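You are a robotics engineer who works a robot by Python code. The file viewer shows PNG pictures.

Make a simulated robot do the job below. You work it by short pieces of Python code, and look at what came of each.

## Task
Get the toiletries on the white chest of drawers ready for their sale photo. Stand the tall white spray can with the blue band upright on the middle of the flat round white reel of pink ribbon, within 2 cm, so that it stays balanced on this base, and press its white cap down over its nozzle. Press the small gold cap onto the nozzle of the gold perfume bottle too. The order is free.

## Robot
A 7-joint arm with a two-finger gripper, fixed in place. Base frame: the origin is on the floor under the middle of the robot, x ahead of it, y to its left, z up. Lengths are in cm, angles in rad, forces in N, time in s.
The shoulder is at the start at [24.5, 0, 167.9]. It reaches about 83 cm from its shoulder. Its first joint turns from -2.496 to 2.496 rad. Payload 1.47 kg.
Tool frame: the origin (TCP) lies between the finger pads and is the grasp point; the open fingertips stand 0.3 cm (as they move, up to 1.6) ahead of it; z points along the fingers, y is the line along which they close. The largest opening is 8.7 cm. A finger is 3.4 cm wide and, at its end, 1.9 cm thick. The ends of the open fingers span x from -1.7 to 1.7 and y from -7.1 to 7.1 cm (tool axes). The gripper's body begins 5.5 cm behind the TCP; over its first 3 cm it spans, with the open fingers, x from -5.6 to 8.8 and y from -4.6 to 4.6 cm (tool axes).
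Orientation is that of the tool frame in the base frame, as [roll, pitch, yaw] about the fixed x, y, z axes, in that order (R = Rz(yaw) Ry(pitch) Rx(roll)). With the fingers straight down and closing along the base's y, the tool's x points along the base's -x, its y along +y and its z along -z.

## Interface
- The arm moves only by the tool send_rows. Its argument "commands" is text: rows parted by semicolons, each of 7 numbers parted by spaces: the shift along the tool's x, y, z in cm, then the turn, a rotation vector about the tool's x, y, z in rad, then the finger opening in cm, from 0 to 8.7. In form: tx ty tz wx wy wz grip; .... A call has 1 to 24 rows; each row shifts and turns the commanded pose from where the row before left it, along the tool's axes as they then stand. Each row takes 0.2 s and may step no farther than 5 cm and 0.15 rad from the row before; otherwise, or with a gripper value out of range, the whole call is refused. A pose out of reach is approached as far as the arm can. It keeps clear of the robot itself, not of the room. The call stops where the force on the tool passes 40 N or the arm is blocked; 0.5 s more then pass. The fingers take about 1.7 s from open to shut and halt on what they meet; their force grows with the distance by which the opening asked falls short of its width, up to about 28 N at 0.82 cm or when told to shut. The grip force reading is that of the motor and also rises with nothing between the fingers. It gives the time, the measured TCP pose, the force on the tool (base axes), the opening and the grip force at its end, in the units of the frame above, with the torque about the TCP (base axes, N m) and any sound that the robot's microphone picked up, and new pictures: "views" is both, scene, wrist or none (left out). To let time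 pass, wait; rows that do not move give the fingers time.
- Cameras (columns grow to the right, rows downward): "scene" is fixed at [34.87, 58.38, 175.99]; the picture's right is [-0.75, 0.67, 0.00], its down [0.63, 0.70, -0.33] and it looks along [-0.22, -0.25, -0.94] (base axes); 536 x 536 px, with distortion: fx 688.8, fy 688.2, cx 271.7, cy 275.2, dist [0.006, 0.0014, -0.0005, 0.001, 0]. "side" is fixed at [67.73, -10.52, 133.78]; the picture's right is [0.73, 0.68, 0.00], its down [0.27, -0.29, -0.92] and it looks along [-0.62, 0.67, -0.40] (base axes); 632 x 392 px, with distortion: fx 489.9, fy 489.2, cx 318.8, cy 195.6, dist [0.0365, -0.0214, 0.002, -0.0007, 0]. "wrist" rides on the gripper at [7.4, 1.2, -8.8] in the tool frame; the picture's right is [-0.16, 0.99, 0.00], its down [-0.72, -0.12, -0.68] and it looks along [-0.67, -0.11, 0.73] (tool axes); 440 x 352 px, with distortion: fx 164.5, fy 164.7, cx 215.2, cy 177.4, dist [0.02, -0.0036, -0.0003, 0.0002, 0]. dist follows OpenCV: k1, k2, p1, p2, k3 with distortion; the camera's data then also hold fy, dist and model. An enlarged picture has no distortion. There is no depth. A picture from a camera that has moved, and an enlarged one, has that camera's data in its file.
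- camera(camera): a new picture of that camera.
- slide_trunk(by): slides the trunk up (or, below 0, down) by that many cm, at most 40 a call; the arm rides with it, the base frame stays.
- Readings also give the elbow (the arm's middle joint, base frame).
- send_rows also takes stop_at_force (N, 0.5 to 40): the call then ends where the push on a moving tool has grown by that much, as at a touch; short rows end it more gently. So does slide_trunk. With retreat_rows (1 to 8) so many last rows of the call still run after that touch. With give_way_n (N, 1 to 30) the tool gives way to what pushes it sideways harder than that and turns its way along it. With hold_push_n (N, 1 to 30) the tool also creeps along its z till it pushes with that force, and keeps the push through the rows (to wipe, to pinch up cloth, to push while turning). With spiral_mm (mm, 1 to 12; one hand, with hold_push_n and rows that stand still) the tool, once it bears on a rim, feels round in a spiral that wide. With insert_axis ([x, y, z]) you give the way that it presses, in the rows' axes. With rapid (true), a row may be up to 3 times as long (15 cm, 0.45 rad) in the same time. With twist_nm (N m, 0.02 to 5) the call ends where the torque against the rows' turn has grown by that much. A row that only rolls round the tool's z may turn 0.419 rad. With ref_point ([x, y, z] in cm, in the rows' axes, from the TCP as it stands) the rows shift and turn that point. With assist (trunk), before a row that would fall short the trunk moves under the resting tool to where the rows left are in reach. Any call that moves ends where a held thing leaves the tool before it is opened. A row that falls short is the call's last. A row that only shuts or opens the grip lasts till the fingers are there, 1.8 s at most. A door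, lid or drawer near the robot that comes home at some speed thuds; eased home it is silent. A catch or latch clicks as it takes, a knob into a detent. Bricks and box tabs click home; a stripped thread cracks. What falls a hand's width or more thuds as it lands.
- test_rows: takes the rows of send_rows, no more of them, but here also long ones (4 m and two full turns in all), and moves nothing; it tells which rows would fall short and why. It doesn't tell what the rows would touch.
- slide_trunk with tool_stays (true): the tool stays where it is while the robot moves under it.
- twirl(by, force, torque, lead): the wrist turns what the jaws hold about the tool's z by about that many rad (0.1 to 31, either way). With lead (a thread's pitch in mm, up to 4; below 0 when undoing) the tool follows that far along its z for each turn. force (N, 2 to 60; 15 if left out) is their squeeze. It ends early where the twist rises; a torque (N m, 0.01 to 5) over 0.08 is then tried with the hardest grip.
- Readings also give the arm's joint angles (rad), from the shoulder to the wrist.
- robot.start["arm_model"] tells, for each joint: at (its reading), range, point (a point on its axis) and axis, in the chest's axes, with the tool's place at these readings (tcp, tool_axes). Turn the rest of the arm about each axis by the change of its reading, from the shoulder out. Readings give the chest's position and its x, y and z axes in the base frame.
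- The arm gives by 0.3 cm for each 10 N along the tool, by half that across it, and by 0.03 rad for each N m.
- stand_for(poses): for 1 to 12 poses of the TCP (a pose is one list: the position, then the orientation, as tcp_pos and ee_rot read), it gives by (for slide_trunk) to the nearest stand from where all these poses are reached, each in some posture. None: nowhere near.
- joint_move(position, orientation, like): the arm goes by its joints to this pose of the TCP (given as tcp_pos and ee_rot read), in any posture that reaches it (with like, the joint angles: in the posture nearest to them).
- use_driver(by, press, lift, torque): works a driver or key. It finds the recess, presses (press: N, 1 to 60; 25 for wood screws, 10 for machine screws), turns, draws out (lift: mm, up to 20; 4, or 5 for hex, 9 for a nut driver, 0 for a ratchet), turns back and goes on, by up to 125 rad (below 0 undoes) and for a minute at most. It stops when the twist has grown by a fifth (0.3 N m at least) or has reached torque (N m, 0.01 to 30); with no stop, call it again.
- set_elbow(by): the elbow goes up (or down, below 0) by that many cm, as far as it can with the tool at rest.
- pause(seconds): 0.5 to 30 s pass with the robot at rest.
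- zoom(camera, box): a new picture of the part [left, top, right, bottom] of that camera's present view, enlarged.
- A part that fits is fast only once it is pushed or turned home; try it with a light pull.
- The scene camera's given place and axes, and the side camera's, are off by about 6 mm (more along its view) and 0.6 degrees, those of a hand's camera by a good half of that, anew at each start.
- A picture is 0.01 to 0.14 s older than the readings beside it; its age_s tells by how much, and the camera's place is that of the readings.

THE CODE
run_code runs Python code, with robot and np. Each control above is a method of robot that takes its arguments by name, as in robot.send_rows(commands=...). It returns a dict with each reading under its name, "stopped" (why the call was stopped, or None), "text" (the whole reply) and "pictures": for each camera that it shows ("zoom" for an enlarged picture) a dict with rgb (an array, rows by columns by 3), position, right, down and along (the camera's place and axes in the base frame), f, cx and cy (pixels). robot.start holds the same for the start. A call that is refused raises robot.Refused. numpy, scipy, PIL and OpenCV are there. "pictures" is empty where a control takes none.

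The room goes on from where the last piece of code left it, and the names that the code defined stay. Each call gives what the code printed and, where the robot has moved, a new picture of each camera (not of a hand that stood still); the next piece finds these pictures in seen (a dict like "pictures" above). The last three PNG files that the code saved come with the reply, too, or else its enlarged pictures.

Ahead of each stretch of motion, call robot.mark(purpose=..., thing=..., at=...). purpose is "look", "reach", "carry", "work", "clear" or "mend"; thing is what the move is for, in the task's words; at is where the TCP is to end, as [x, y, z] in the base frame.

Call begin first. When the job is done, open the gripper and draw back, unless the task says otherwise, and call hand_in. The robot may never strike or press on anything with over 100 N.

Request:
begin()

```text
The code runs in /workdir/runs/start0.
clock: 0.0
tcp_pos: [6.14, 36.54, 125.66]
ee_rot: [-3.141, 0.001, -3.141]
ft_force: [-0.4, 0.0, 0.5]
ft_torque: [0.0, 0.03, 0.0]
width: 8.69
grip_force: 0.1
joint angles: [1.733, -0.234, 0.581, -0.29, -0.92, 0.686, -1.306]
elbow: [10.41, 21.55, 143.8]
trunk travel left (down, up): [-96.9, 27.1]
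chest position: [0.03, 0.04, 159.23]
chest axes: [[1.0, 0.0004, 0.0], [-0.0004, 1.0, 0.0], [0.0, 0.0, 1.0]]
at 0 s; pictures: scene, wrist, side
```

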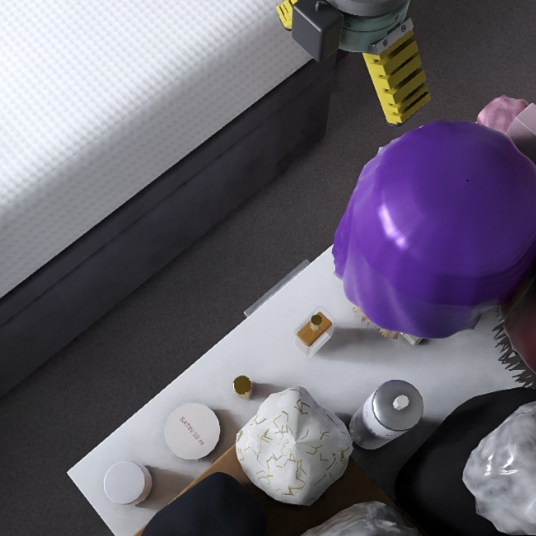

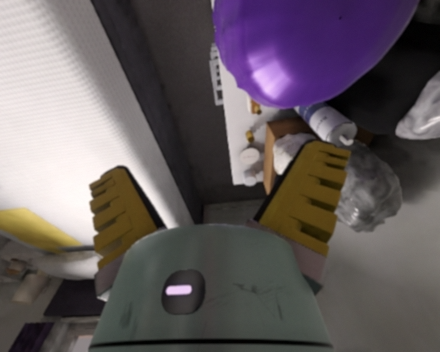

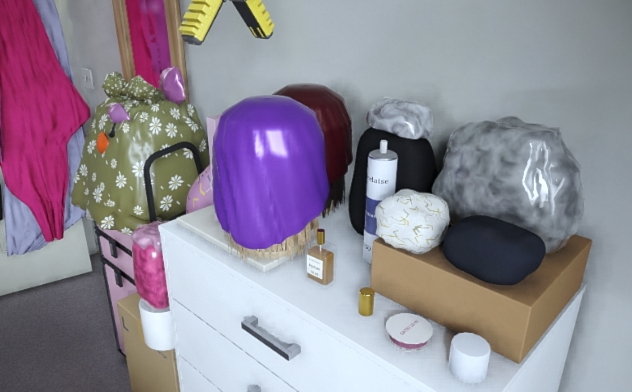

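```python
import numpy as np, cv2
from PIL import Image
print(robot.start.keys())
print(robot.start['arm_model'])
for k,v in robot.start['pictures'].items():
    print(k,{a:(b if a!='rgb' else b.shape) for a,b in v.items()})
z1=robot.zoom(camera='scene',box=[60,280,330,536])
z2=robot.zoom(camera='scene',box=[270,280,470,480])
z3=robot.zoom(camera='side',box=[280,120,540,392])
for i,z in enumerate([z1,z2,z3]):
    p=z['pictures']['zoom']; print({a:(b if a!='rgb' else b.shape) for a,b in p.items()})
    Image.fromarray(p['rgb']).save(f'z{i}.png')
```

```text
dict_keys(['stopped', 'text', 'clock', 'tcp_pos', 'ee_rot', 'ft_force', 'ft_torque', 'width', 'grip_force', 'joint angles', 'elbow', 'trunk travel left (down, up)', 'chest position', 'chest axes', 'pictures', 'arm_model'])
{'at': [1.73346, -0.23318, 0.58207, -0.2899, -0.92066, 0.68661, -1.30603], 'range': [[-2.46091, 2.46091], [-0.41888, 0.64577], [-0.62832, 0.62832], [-0.29671, 0.64577], [-2.86234, 2.86234], [-0.68068, 0.68068], [-3.00197, 3.00197]], 'point': [[24.5, 0.0, 8.5], [25.02, 3.16, -8.77], [23.37, 9.05, -15.36], [10.33, 21.18, -15.42], [9.24, 25.19, -13.21], [6.13, 36.61, -15.51], [6.13, 36.61, -21.51]], 'axis': [[0.0, 0.0, -1.0], [-2.9604, 0.4861, 0.0], [0.2479, 1.51, 1.2878], [-1.945, -2.0778, 2.8106], [-0.2318, 0.852, 0.4694], [-2.8949, -0.7873, -0.0008], [0.0004, -0.0003, -1.0]], 'slides': [False, False, False, False, False, False, False], 'tcp': [6.14, 36.6, -33.75], 'tool_axes': [[-1.0, -0.0007, -0.0004], [-0.0007, 1.0, -0.0003], [0.0004, -0.0003, -1.0]]}
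scene {'position': array([ 34.87,  58.38, 175.99]), 'right': array([-0.7458,  0.6662,  0.    ]), 'down': array([ 0.6287,  0.7039, -0.3307]), 'along': array([-0.2203, -0.2466, -0.9438]), 'f': 688.8, 'cx': 271.7, 'cy': 275.2, 'fy': 688.2, 'dist': array([ 0.006 ,  0.0014, -0.0005,  0.001 ,  0.    ]), 'model': 'radial', 'age_s': 0.077, 'rgb': (536, 536, 3)}
wrist {'position': array([ -1.28,  37.82, 134.44]), 'right': array([1.567e-01, 9.876e-01, 6.000e-04]), 'down': array([ 0.724 , -0.1153,  0.6801]), 'along': array([ 0.6718, -0.1063, -0.733 ]), 'f': 164.5, 'cx': 215.2, 'cy': 177.4, 'fy': 164.7, 'dist': array([ 0.02  , -0.0036, -0.0003,  0.0002,  0.    ]), 'model': 'radial', 'age_s': 0.089, 'rgb': (352, 440, 3)}
side {'position': array([ 67.73, -10.52, 133.78]), 'right': array([0.7323, 0.681 , 0.    ]), 'down': array([ 0.2703, -0.2907, -0.9179]), 'along': array([-0.625 ,  0.6722, -0.3969]), 'f': 489.9, 'cx': 318.8, 'cy': 195.6, 'fy': 489.2, 'dist': array([ 0.0365, -0.0214,  0.002 , -0.0007,  0.    ]), 'model': 'radial', 'age_s': 0.094, 'rgb': (392, 632, 3)}
{'position': array([ 34.87,  58.38, 175.99]), 'right': array([-0.7458,  0.6662,  0.    ]), 'down': array([ 0.6287,  0.7039, -0.3307]), 'along': array([-0.2203, -0.2466, -0.9438]), 'f': 1367.3, 'cx': 420.2, 'cy': 4.1, 'age_s': 0.077, 'rgb': (536, 536, 3)}
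{'position': array([ 34.87,  58.38, 175.99]), 'right': array([-0.7458,  0.6662,  0.    ]), 'down': array([ 0.6287,  0.7039, -0.3307]), 'along': array([-0.2203, -0.2466, -0.9438]), 'f': 1844.6, 'cx': 5.1, 'cy': -12.9, 'age_s': 0.077, 'rgb': (536, 536, 3)}
{'position': array([ 67.73, -10.52, 133.78]), 'right': array([0.7323, 0.681 , 0.    ]), 'down': array([ 0.2703, -0.2907, -0.9179]), 'along': array([-0.625 ,  0.6722, -0.3969]), 'f': 704.5, 'cx': 185.6, 'cy': 108.7, 'age_s': 0.094, 'rgb': (389, 632, 3)}
at 0 s; pictures: z0.png, z1.png, z2.png
```

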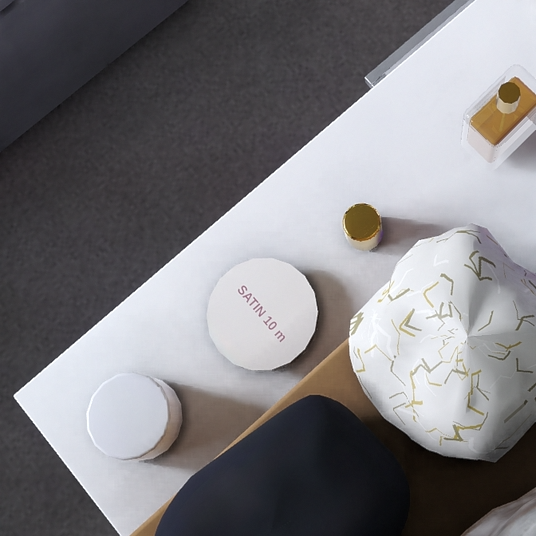

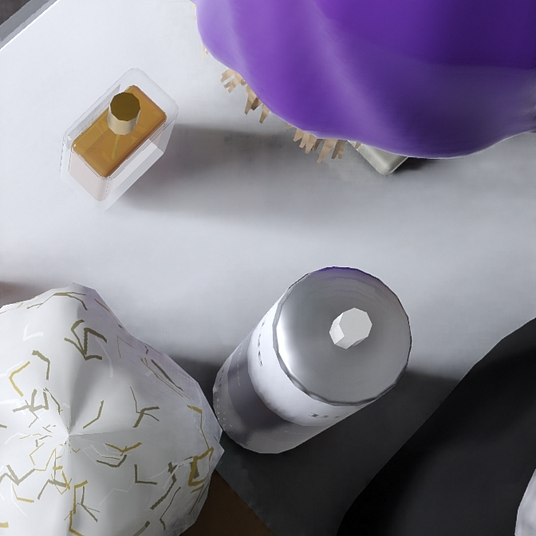

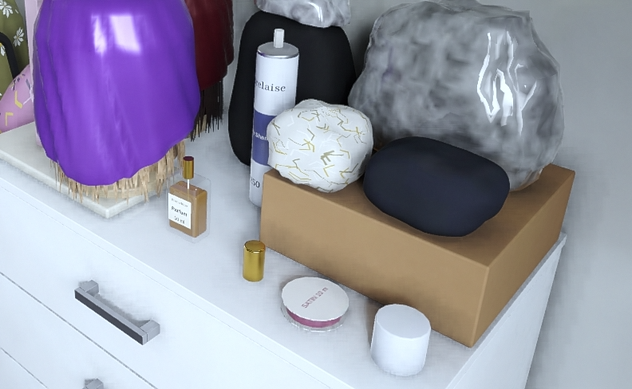

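```python
Z={}
def zoom(cam,cx,cy,half,name):
    if cam=='side': box=[cx-half*632/392,cy-half,cx+half*632/392,cy+half]
    elif cam=='wrist': box=[cx-half*440/352,cy-half,cx+half*440/352,cy+half]
    else: box=[cx-half,cy-half,cx+half,cy+half]
    p=robot.zoom(camera=cam,box=[int(round(b)) for b in box])['pictures']['zoom']
    Z[name]=p
    return p
def sheet(names,fn,cols=2):
    ims=[Z[n]['rgb'] for n in names]
    h=max(i.shape[0] for i in ims); w=max(i.shape[1] for i in ims)
    rows=(len(ims)+cols-1)//cols
    S=np.zeros((rows*h,cols*w,3),np.uint8)
    for k,i in enumerate(ims):
        S[(k//cols)*h:(k//cols)*h+i.shape[0],(k%cols)*w:(k%cols)*w+i.shape[1]]=i
    Image.fromarray(S).save(fn)
def save(name,scale=1):
    im=Image.fromarray(Z[name]['rgb'])
    if scale!=1: im=im.resize((im.width*scale,im.height*scale),Image.BICUBIC)
    im.save(name+'.png')
zoom('side',340,272,50,'s_perf'); zoom('side',440,345,45,'s_reel'); zoom('side',382,200,68,'s_can')
for n in ['s_perf','s_reel','s_can']: save(n,2)
```

```text
at 0 s; pictures: s_perf.png, s_reel.png, s_can.png
```

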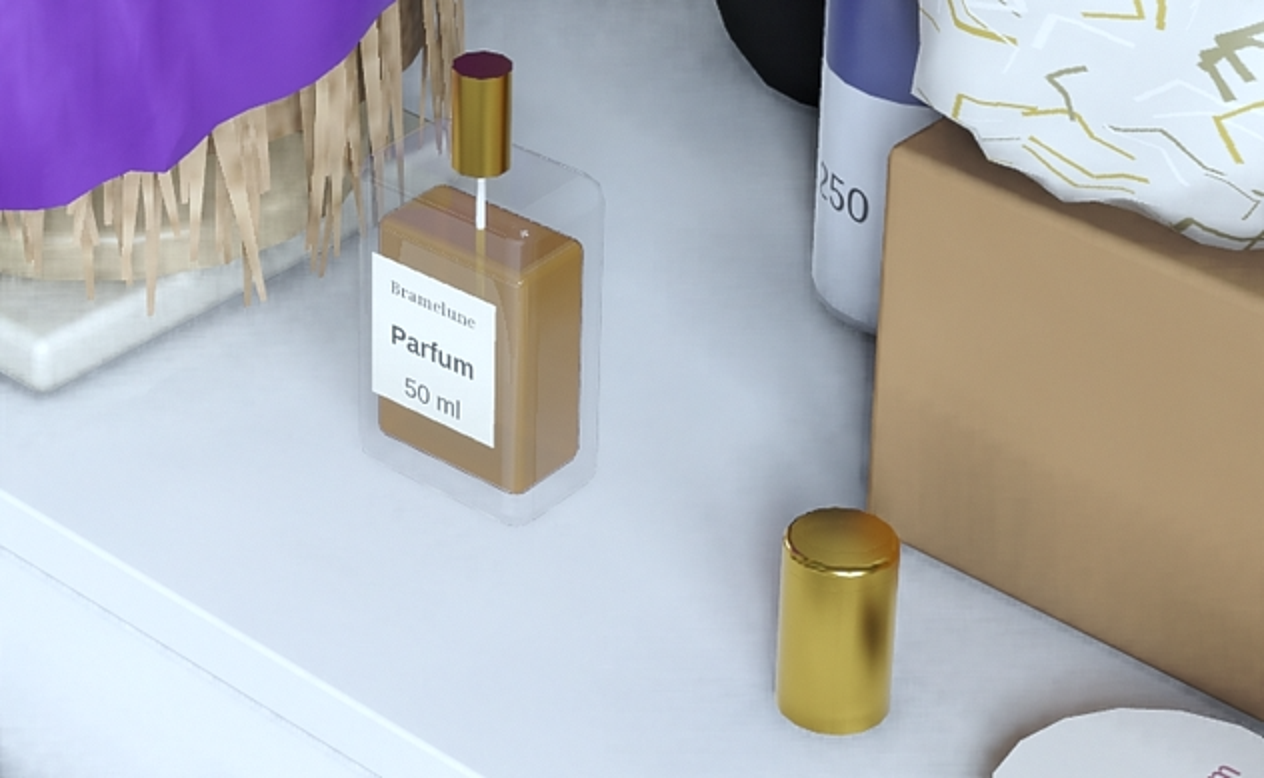

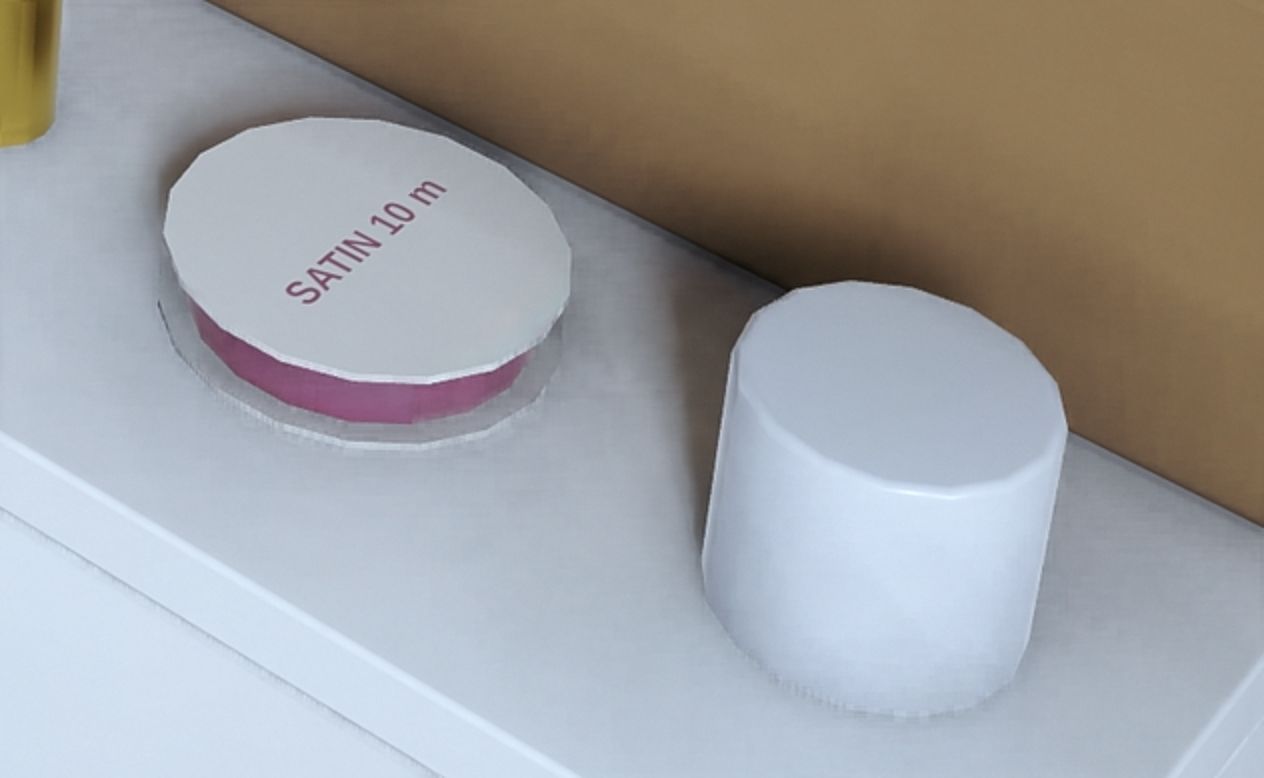

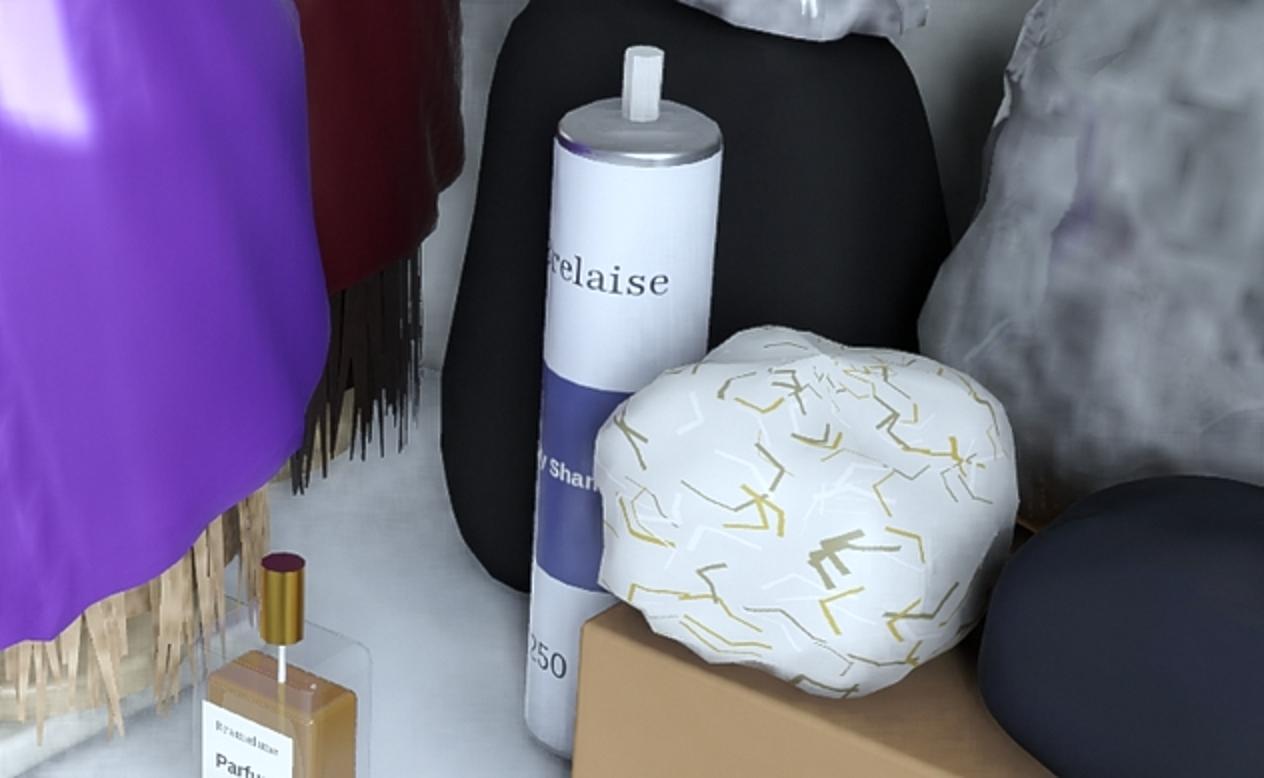

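```python
zoom('scene',280,355,60,'c_perf'); zoom('scene',162,455,68,'c_reel'); zoom('scene',390,415,48,'c_can')
for n in ['c_perf','c_reel','c_can']: save(n,2)
```

```text
at 0 s; pictures: c_perf.png, c_reel.png, c_can.png
```

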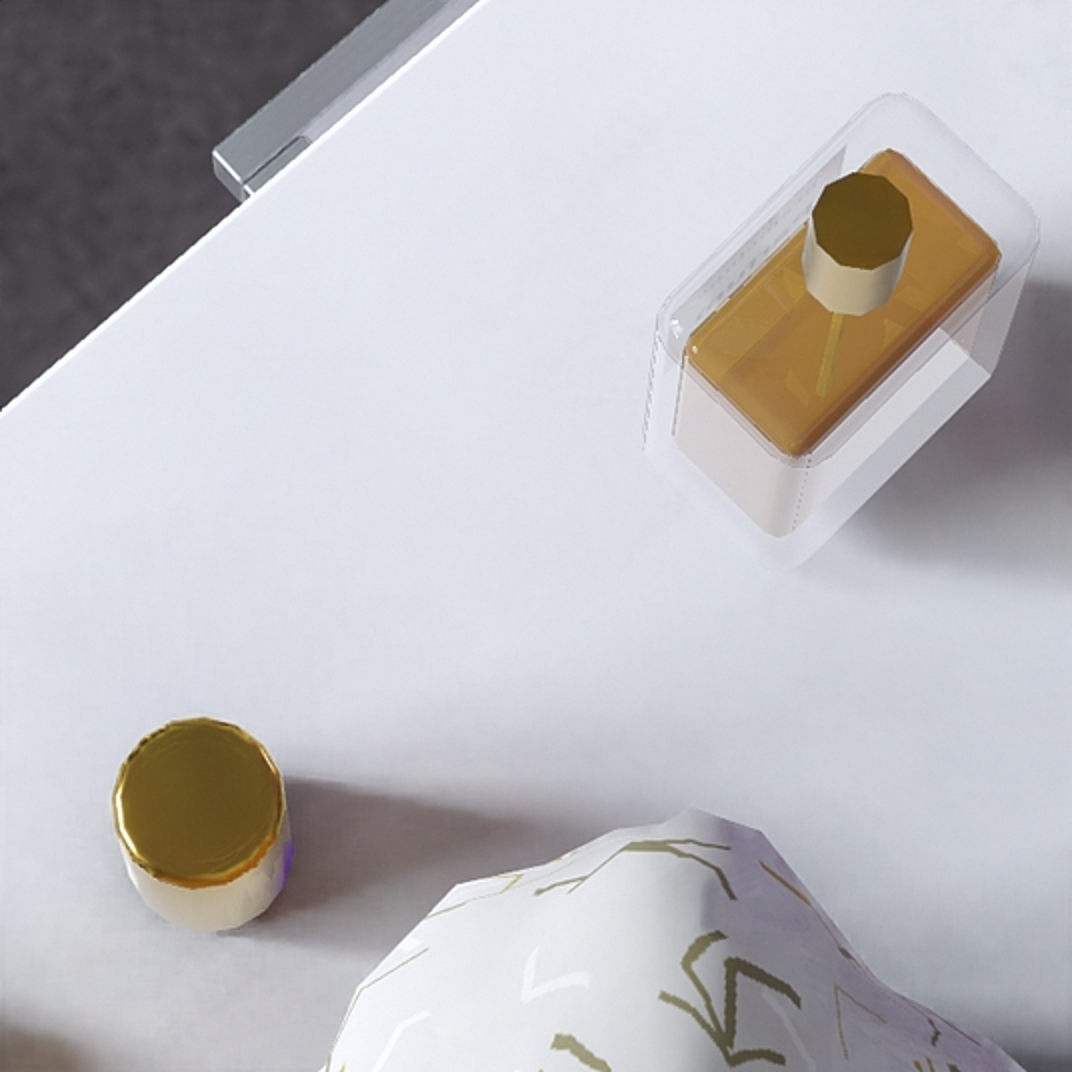

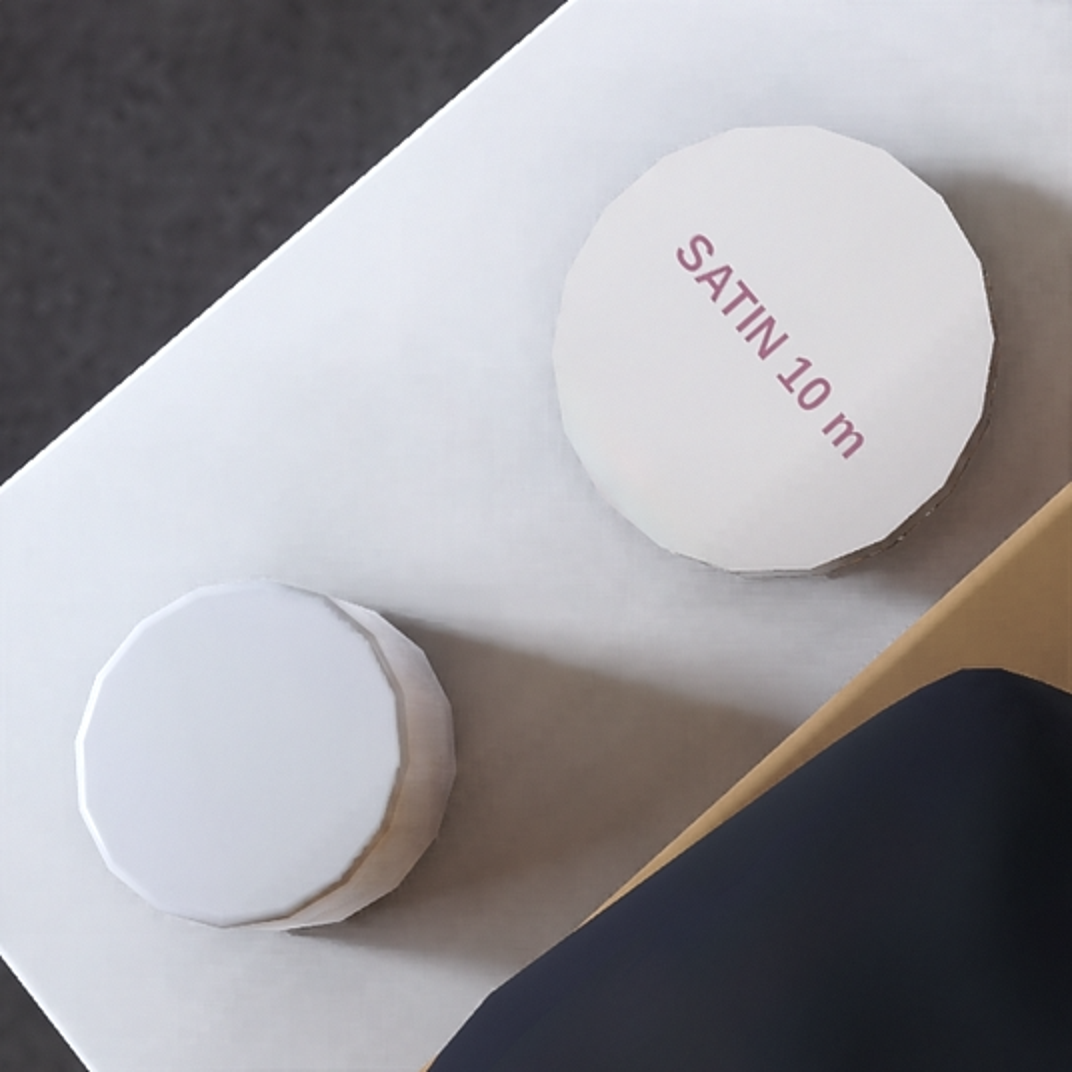

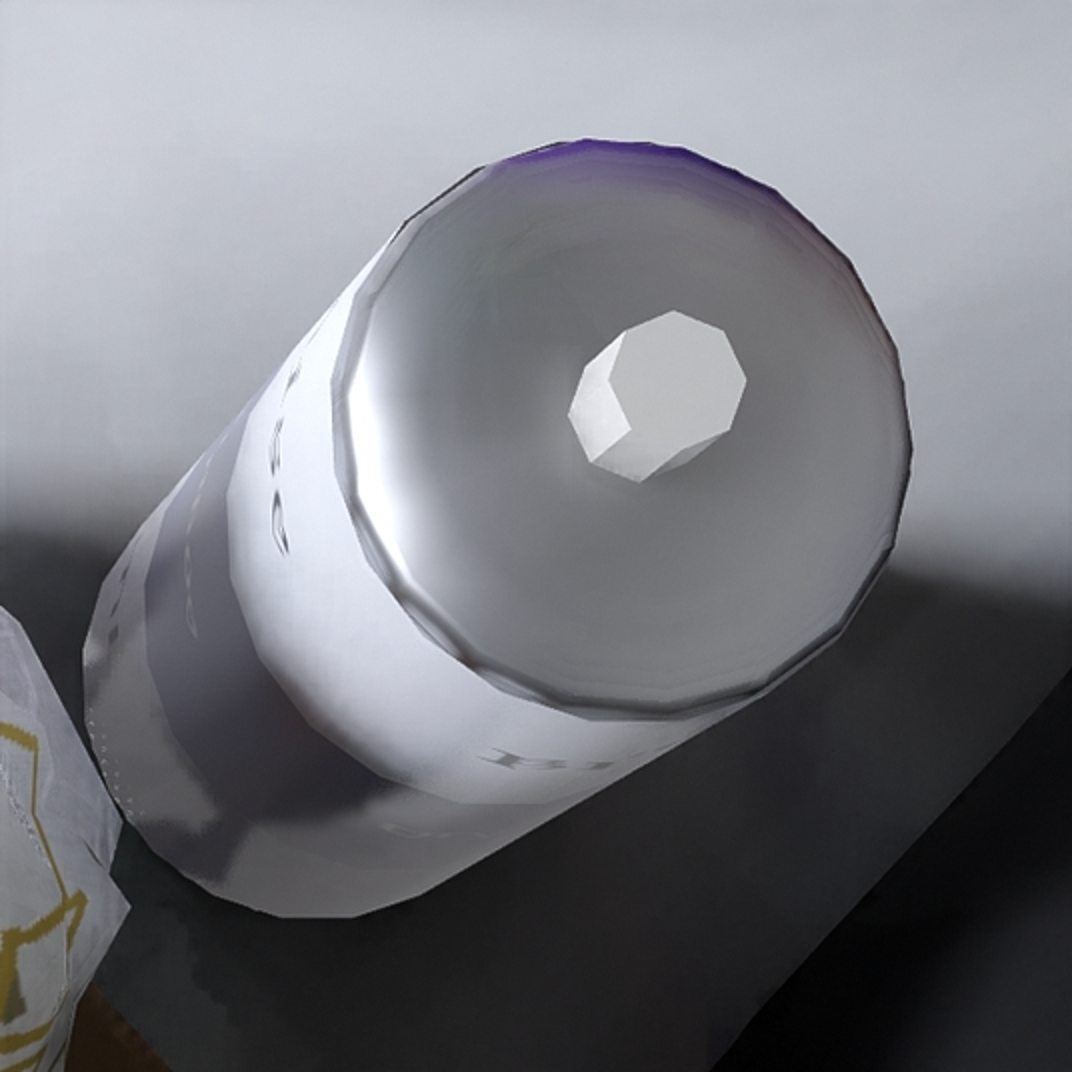

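```python
from scipy.spatial.transform import Rotation as Rot
from scipy.optimize import least_squares
np.set_printoptions(precision=3,suppress=True,linewidth=160)
for k,v in robot.start['pictures'].items(): Z[k+'0']=v
def norm_xy(p,u,v,s=1):
    u=(u+0.5)/s-0.5; v=(v+0.5)/s-0.5
    if 'dist' in p:
        K=np.array([[p['f'],0,p['cx']],[0,p['fy'],p['cy']],[0,0,1]])
        x,y=cv2.undistortPoints(np.array([[[u,v]]],float),K,p['dist'])[0,0]
    else:
        x=(u-p['cx'])/p['f']; y=(v-p['cy'])/p['f']
    return x,y
def ray(n,u,v,s=2):
    p=Z[n]; x,y=norm_xy(p,u,v,s)
    d=p['along']+x*p['right']+y*p['down']
    return p['position'],d/np.linalg.norm(d)
def tri(*rays):
    A=np.zeros((3,3));b=np.zeros(3)
    for o,d in rays:
        M=np.eye(3)-np.outer(d,d);A+=M;b+=M@o
    P=np.linalg.solve(A,b)
    return P,[round(float(np.linalg.norm(np.cross(P-o,d))),2) for o,d in rays]
def onz(r,z):
    o,d=r; return o+d*(z-o[2])/d[2]
obs={'noz':[('s_perf',482,65),('c_perf',862,220)],
'gcap':[('s_perf',841,538),('c_perf',199,800)],
'reel':[('s_reel',367,246),('c_reel',774,347)],
'wcap':[('s_reel',900,385),('c_reel',240,752)],
'cannoz':[('s_can',644,50),('c_can',677,380)]}
for k,o in obs.items(): print(k,tri(*[ray(*a) for a in o]))
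zoom('scene',355,68,85,'c_grip'); zoom('side',228,34,34,'s_grip'); zoom('wrist',290,140,60,'w0')
for n in ['c_grip','s_grip','w0']: save(n,2)
```

```text
noz (array([15.882, 45.236, 94.397]), [0.35, 0.35])
gcap (array([27.29 , 44.059, 87.682]), [0.3, 0.3])
reel (array([35.841, 43.837, 85.001]), [0.27, 0.27])
wcap (array([45.923, 43.499, 87.883]), [0.22, 0.22])
cannoz (array([ 18.45 ,  59.121, 108.047]), [0.33, 0.33])
Traceback (most recent call last):
  File "code4", line 32, in <module>
    zoom('scene',355,68,85,'c_grip'); zoom('side',228,34,34,'s_grip'); zoom('wrist',290,140,60,'w0')
    ~~~~^^^^^^^^^^^^^^^^^^^^^^^^^^^^
  File "code2", line 7, in zoom
    p=robot.zoom(camera=cam,box=[int(round(b)) for b in box])['pictures']['zoom']
      ~~~~~~~~~~^^^^^^^^^^^^^^^^^^^^^^^^^^^^^^^^^^^^^^^^^^^^^
Refused: -17 is not a number from 0 to 536
at 0 s; pictures: none, as the robot has not moved
```

```python
zoom('scene',355,85,85,'c_grip'); zoom('side',228,34,34,'s_grip'); zoom('wrist',290,140,60,'w0')
for n in ['c_grip','s_grip','w0']: save(n,2)
```

```text
at 0 s; pictures: c_grip.png, s_grip.png, w0.png
```

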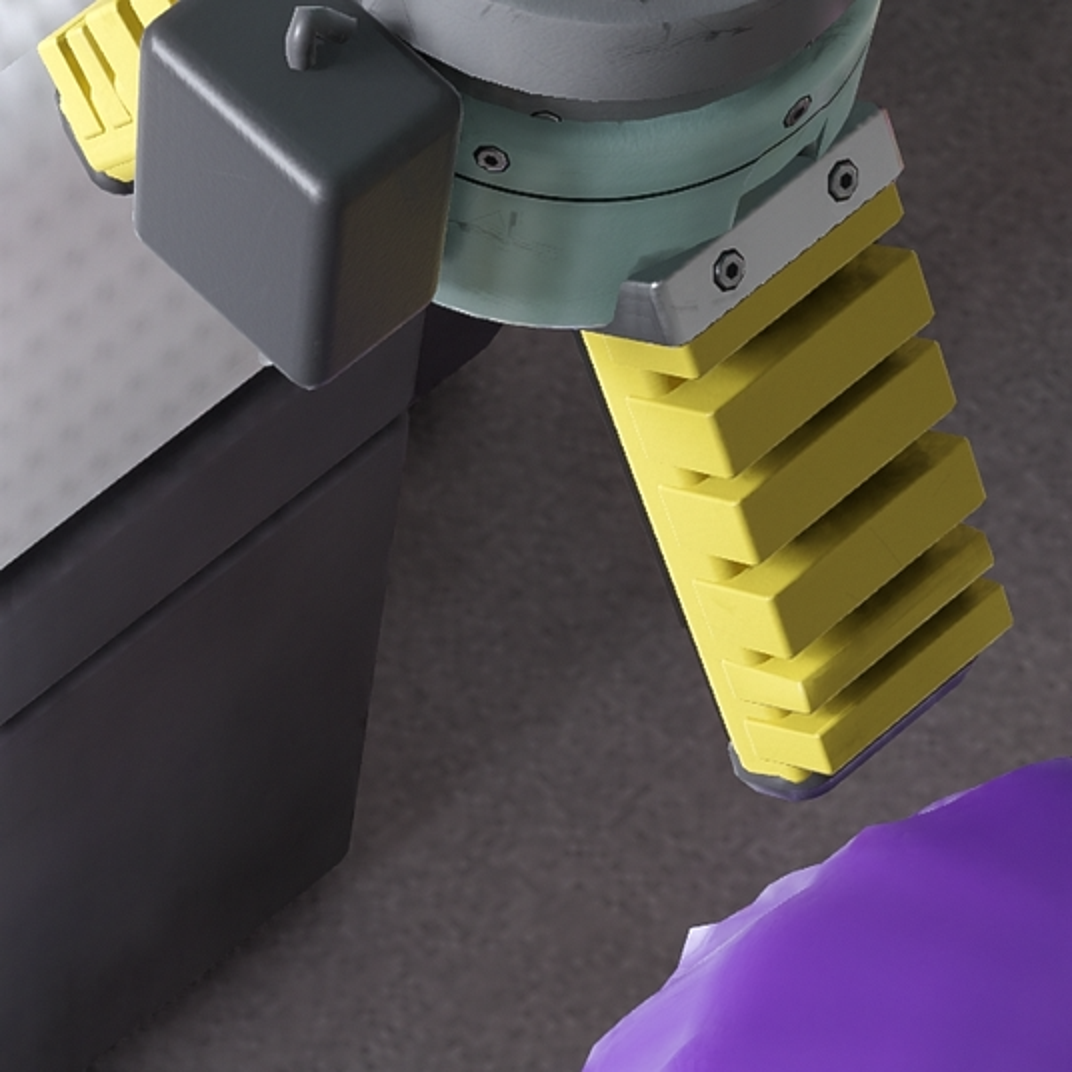

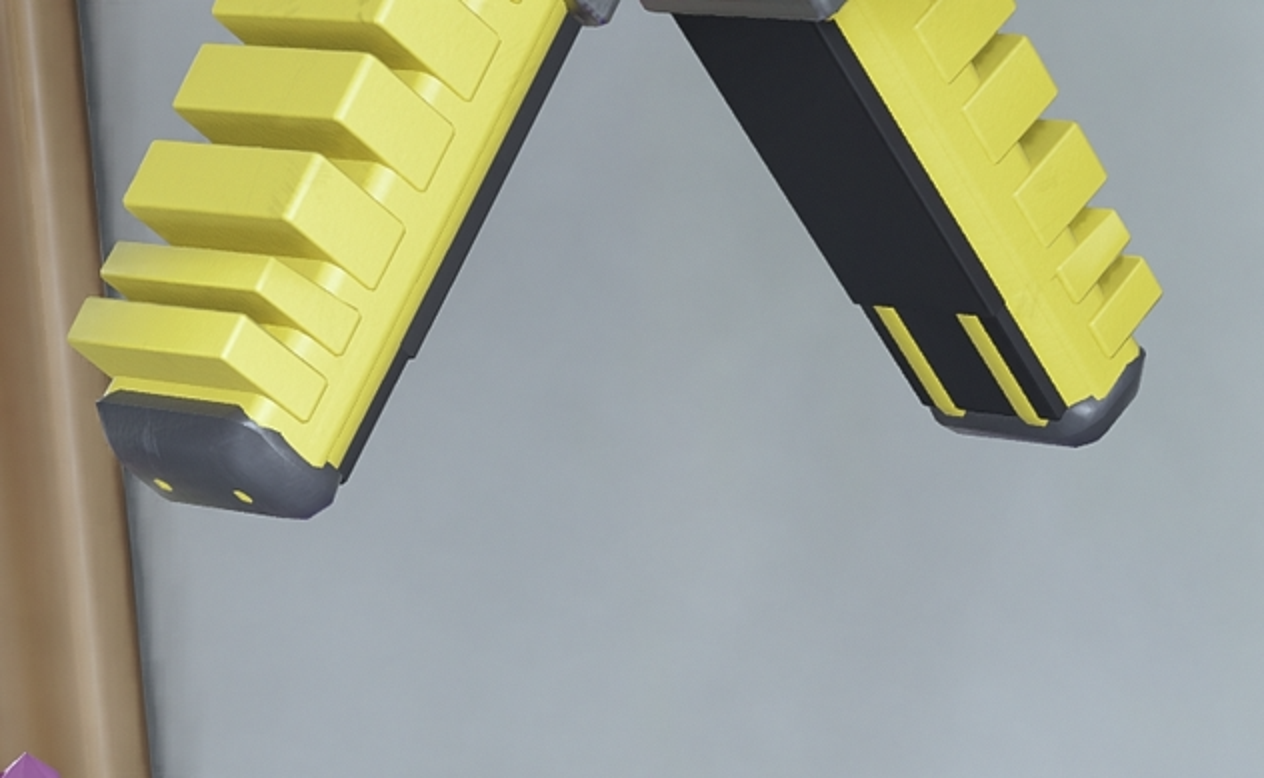

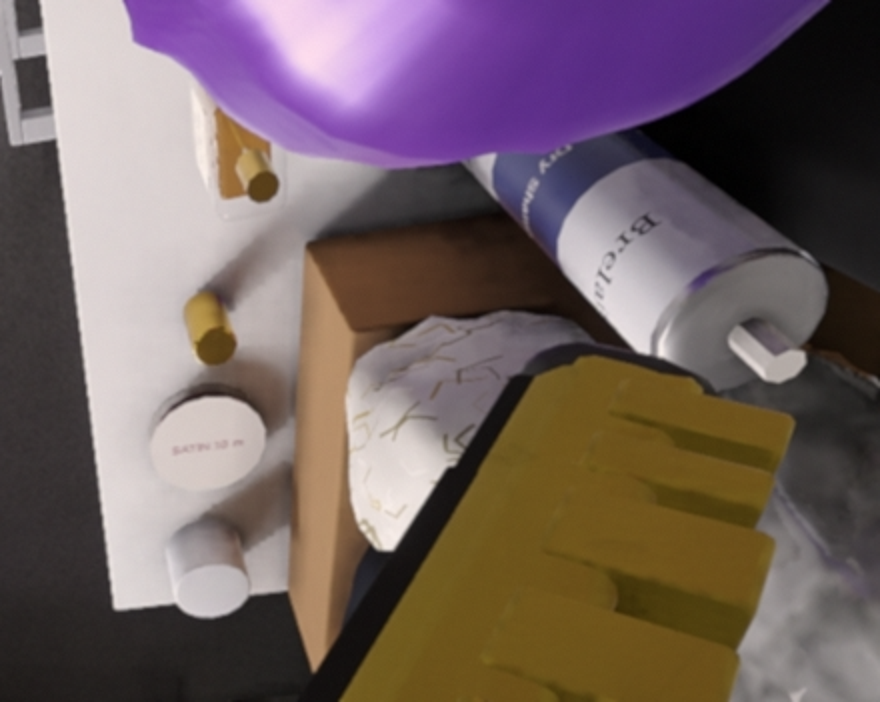

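```python
def onplane(r,n,c):
    o,d=r; n=np.array(n,float); return o+d*(c-n@o)/(n@d)
T0=np.array(robot.start['tcp_pos'])
for nm,uv in {'Lpad top':(580,27),'Lpad step':(416,356),'Lpad end':(345,483),'Ltip':(308,518),'Rpad top':(818,22),'Rpad step':(990,316),'Rpad end':(1055,420),'Rtip':(1078,447),'Rrib':(1163,293),'Lrib':(222,357)}.items():
    print(nm,onplane(ray('s_grip',*uv),[1,0,0],T0[0]+1.6)-T0)
obs['noz'].append(('w0',263,186));obs['gcap'].append(('w0',215,347));obs['reel'].append(('w0',208,443));obs['wcap'].append(('w0',212,590));obs['cannoz'].append(('w0',786,365))
for k,o in obs.items(): print(k,tri(*[ray(*a) for a in o]))
def circ(pts):
    pts=np.array(pts)[:,:2]; A=np.c_[2*pts,np.ones(len(pts))]; s=np.linalg.lstsq(A,(pts**2).sum(1),rcond=None)[0]
    return s[:2],2*np.sqrt(s[2]+s[0]**2+s[1]**2)
print('can',circ([onz(ray('c_can',*p),105.5) for p in [(333,385),(585,138),(780,192),(900,358),(912,460),(840,635),(665,720),(475,672),(405,220)]]))
print('wcap',circ([onz(ray('c_reel',*p),87.7) for p in [(76,745),(105,672),(200,586),(265,579),(375,635),(408,755),(385,825),(285,918),(220,926),(107,868)]]))
print('reel',circ([onz(ray('c_reel',*p),85) for p in [(553,345),(605,205),(735,128),(812,126),(940,192),(994,337),(945,490),(815,570),(665,552),(567,425)]]))
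print('gcap',circ([onz(ray('c_perf',*p),87.6) for p in [(112,800),(205,716),(286,790),(205,888),(135,742),(265,740),(135,860)]]))
print('noz',circ([onz(ray('c_perf',*p),94.4) for p in [(811,215),(826,184),(856,171),(887,177),(908,200),(913,229),(899,256),(868,270),(838,265),(816,243)]]))
g=tri(*[ray(*a) for a in obs['gcap'][:2]])[0]
zoom('wrist',220,200,120,'w1'); save('w1',2)
zoom('side',280,180,110,'s_wig'); save('s_wig',2)
```

```text
Lpad top [ 1.6   -2.078  5.688]
Lpad step [ 1.6   -4.88   2.036]
Lpad end [ 1.6   -6.063  0.647]
Ltip [ 1.6   -6.634  0.286]
Rpad top [1.6   1.636 5.657]
Rpad step [1.6   4.264 1.972]
Rpad end [1.6   5.325 0.582]
Rtip [1.6   5.716 0.205]
Rrib [1.6   7.36  2.091]
Lrib [ 1.6   -7.621  2.195]
noz (array([15.802, 45.484, 94.377]), [0.3, 0.5, 0.36])
gcap (array([27.191, 44.374, 87.591]), [0.25, 0.51, 0.44])
reel (array([35.708, 44.222, 84.799]), [0.22, 0.55, 0.5])
wcap (array([45.818, 43.897, 87.66 ]), [0.18, 0.52, 0.49])
cannoz (array([ 18.333,  59.25 , 107.979]), [0.35, 0.35, 0.16])
can (array([18.2  , 58.928]), np.float64(5.294028364948945))
wcap (array([45.706, 43.389]), np.float64(5.190600519666168))
reel (array([35.587, 43.705]), np.float64(7.302662514723423))
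gcap (array([27.019, 43.902]), np.float64(2.52219925625597))
noz (array([15.585, 45.035]), np.float64(1.4205164163911506))
at 0 s; pictures: w1.png, s_wig.png
```

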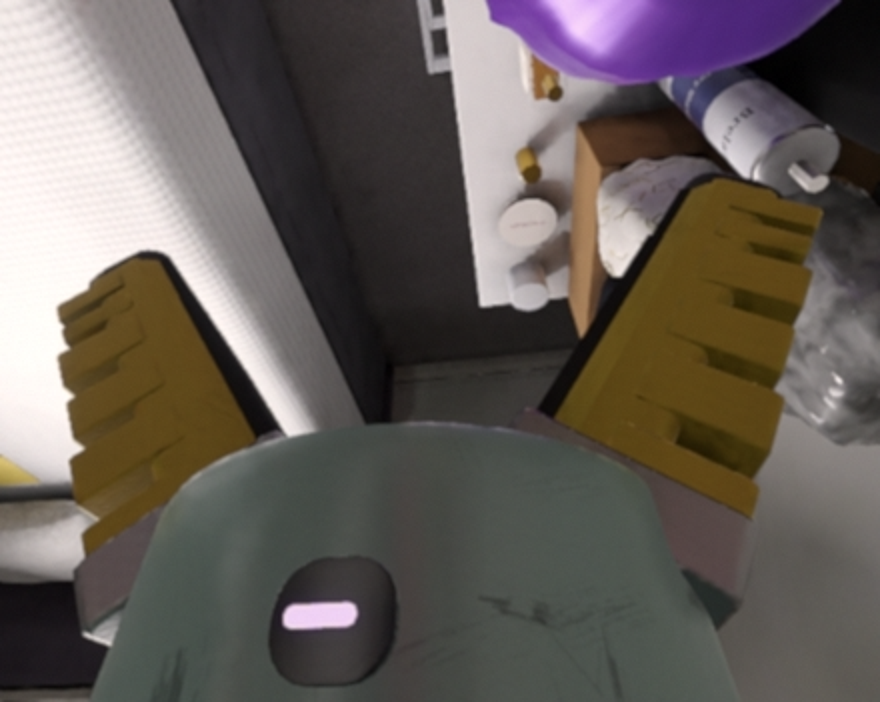

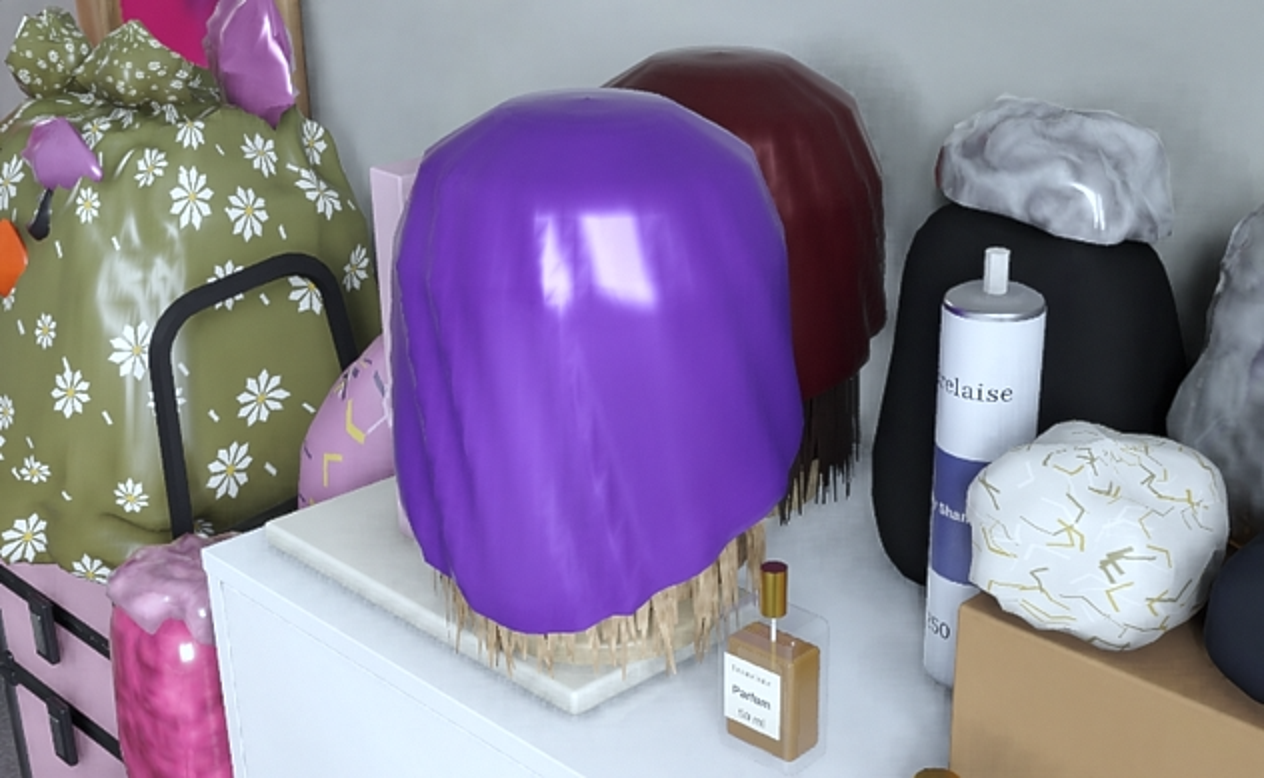

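```python
print('corner',tri(ray('scene0',67,472,1),ray('w0',114,609)))
print('wigtop',tri(ray('scene0',467,180,1),ray('s_wig',588,99)))
print('whitebag top',tri(ray('scene0',294,444,1),ray('s_can',825,358)))
print('box top corner',tri(ray('s_can',583,625),ray('w0',352,332)))
print('box bottom corner',onz(ray('w0',307,243),83.2),onz(ray('s_perf',868,528),83.4))
print('box bottom edge',onz(ray('s_reel',205,0),83.4),onz(ray('s_reel',1263,527),83.4))
print('box far top corner',tri(ray('side0',531,305,1),ray('w0',315,672)))
print('front edge',onz(ray('c_reel',0,488),83.2),onz(ray('c_reel',570,0),83.2),onz(ray('c_perf',485,0),83.2))
print('gcap bottom',onz(ray('s_perf',833,702),83.4),'wcap bottom')
for z in [90,100,108]:
    print('wig outline z',z,[tuple(onz(ray('scene0',*p,1),z)[:2].round(1).tolist()) for p in [(333,250),(345,295),(380,325),(430,338),(475,325),(365,165),(430,122)]])
print('whitebag outline',[tuple(onz(ray('scene0',*p,1),98)[:2].round(1).tolist()) for p in [(236,440),(270,394),(302,386),(340,418),(353,448),(305,506),(250,480)]])
print('black bag outline',[tuple(onz(ray('scene0',*p,1),98)[:2].round(1).tolist()) for p in [(395,490),(410,455),(460,405),(500,390)]])
print('grey top outline',[tuple(onz(ray('scene0',*p,1),110)[:2].round(1).tolist()) for p in [(463,475),(480,440),(520,407),(490,520)]])
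print('dark bag outline',[tuple(onz(ray('scene0',*p,1),97)[:2].round(1).tolist()) for p in [(142,530),(170,500),(220,472),(250,490)]])
AM=robot.start['arm_model']
def fk(q,chest=np.array([0.03,0.04,159.23])):
    T=np.eye(4); pts=[]
    for i in range(7):
        p=np.array(AM['point'][i]); pts.append(T[:3,:3]@p+T[:3,3]+chest)
        R=Rot.from_rotvec(np.array(AM['axis'][i])*(q[i]-AM['at'][i])).as_matrix()
        Ti=np.eye(4);Ti[:3,:3]=R;Ti[:3,3]=p-R@p;T=T@Ti
    return T[:3,:3]@np.array(AM['tcp'])+T[:3,3]+chest, T[:3,:3]@np.array(AM['tool_axes']).T, np.array(pts)
def Rdown(az):
    a=np.radians(az); x=np.array([np.cos(a),np.sin(a),0]); z=np.array([0,0,-1.]); return np.c_[x,np.cross(z,x),z]
def rows_for(p,R,poses):
    out=[]
    for p2,R2,g in poses:
        t=R.T@(np.array(p2)-p); w=Rot.from_matrix(R.T@R2).as_rotvec()
        out.append(' '.join(f'{v:.4f}' for v in [*t,*w])+f' {g:.2f}'); p=np.array(p2,float);R=R2
    return '; '.join(out)
R0=Rot.from_euler('xyz',robot.start['ee_rot']).as_matrix()
for az in [225,240,270]:
    r=robot.test_rows(commands=rows_for(T0,R0,[([22,38,118],Rdown((180+az)/2),5),([27.2,44.2,97],Rdown(az),5),([27.2,44.2,86.5],Rdown(az),5),([27.2,44.2,99],Rdown(az),5),([15.8,45.3,99],Rdown(az),5),([15.8,45.3,94],Rdown(az),5)]))
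    print(az,r['text'])
```

```text
corner (array([50.836, 37.236, 83.645]), [0.5, 0.5])
wigtop (array([  0.046,  48.126, 114.918]), [0.45, 0.45])
whitebag top (array([ 28.561,  54.703, 101.86 ]), [0.24, 0.24])
box top corner (array([23.974, 50.366, 93.125]), [0.06, 0.06])
box bottom corner [24.126 50.548 83.2  ] [24.07  49.971 83.4  ]
box bottom edge [28.422 49.993 83.4  ] [50.143 49.762 83.4  ]
box far top corner (array([50.375, 50.754, 92.343]), [0.56, 0.56])
front edge [46.692 36.616 83.2  ] [34.501 36.589 83.2  ] [14.92  36.583 83.2  ]
gcap bottom [27.495 44.265 83.4  ] wcap bottom
wig outline z 90 [(6.3, 38.7), (9.5, 44.4), (8.9, 50.3), (5.4, 55.8), (-0.2, 58.4), (-5.8, 32.4), (-17.6, 33.7)]
wig outline z 100 [(9.6, 41.0), (12.4, 46.0), (11.9, 51.2), (8.8, 56.1), (3.9, 58.4), (-1.1, 35.4), (-11.5, 36.5)]
wig outline z 108 [(12.3, 42.8), (14.8, 47.3), (14.4, 52.0), (11.5, 56.3), (7.1, 58.4), (2.7, 37.8), (-6.6, 38.8)]
whitebag outline [(32.5, 49.8), (26.3, 48.5), (23.0, 50.2), (22.3, 55.7), (23.4, 59.0), (31.5, 60.0), (34.1, 54.0)]
black bag outline [(23.1, 65.2), (19.3, 63.7), (11.2, 63.6), (6.6, 65.5)]
grey top outline [(19.3, 67.4), (15.8, 66.3), (10.7, 66.7), (20.4, 71.7)]
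dark bag outline [(46.2, 50.1), (42.0, 49.7), (36.1, 51.1), (34.8, 54.8)]
225 would fall short: row 2, 3, 4, 5, 6 (row 2: the arm can't take that pose from this posture; short by 9.6 cm and 0.175 rad; the last pose is in reach with the trunk moved by -20.0 cm; with assist the robot looks for a place from which the rows are in reach)
240 would fall short: row 2, 3, 4, 5, 6 (row 2: the arm can't take that pose from this posture; short by 9.6 cm and 0.227 rad; the last pose is in reach with the trunk moved by -20.0 cm; with assist the robot looks for a place from which the rows are in reach)
270 would fall short: row 2, 3, 4, 5, 6 (row 2: the arm can't take that pose from this posture; short by 9.5 cm and 0.332 rad; the last pose is in reach with the trunk moved by -20.0 cm; with assist the robot looks for a place from which the rows are in reach)
at 0 s; pictures: scene, wrist, side
```

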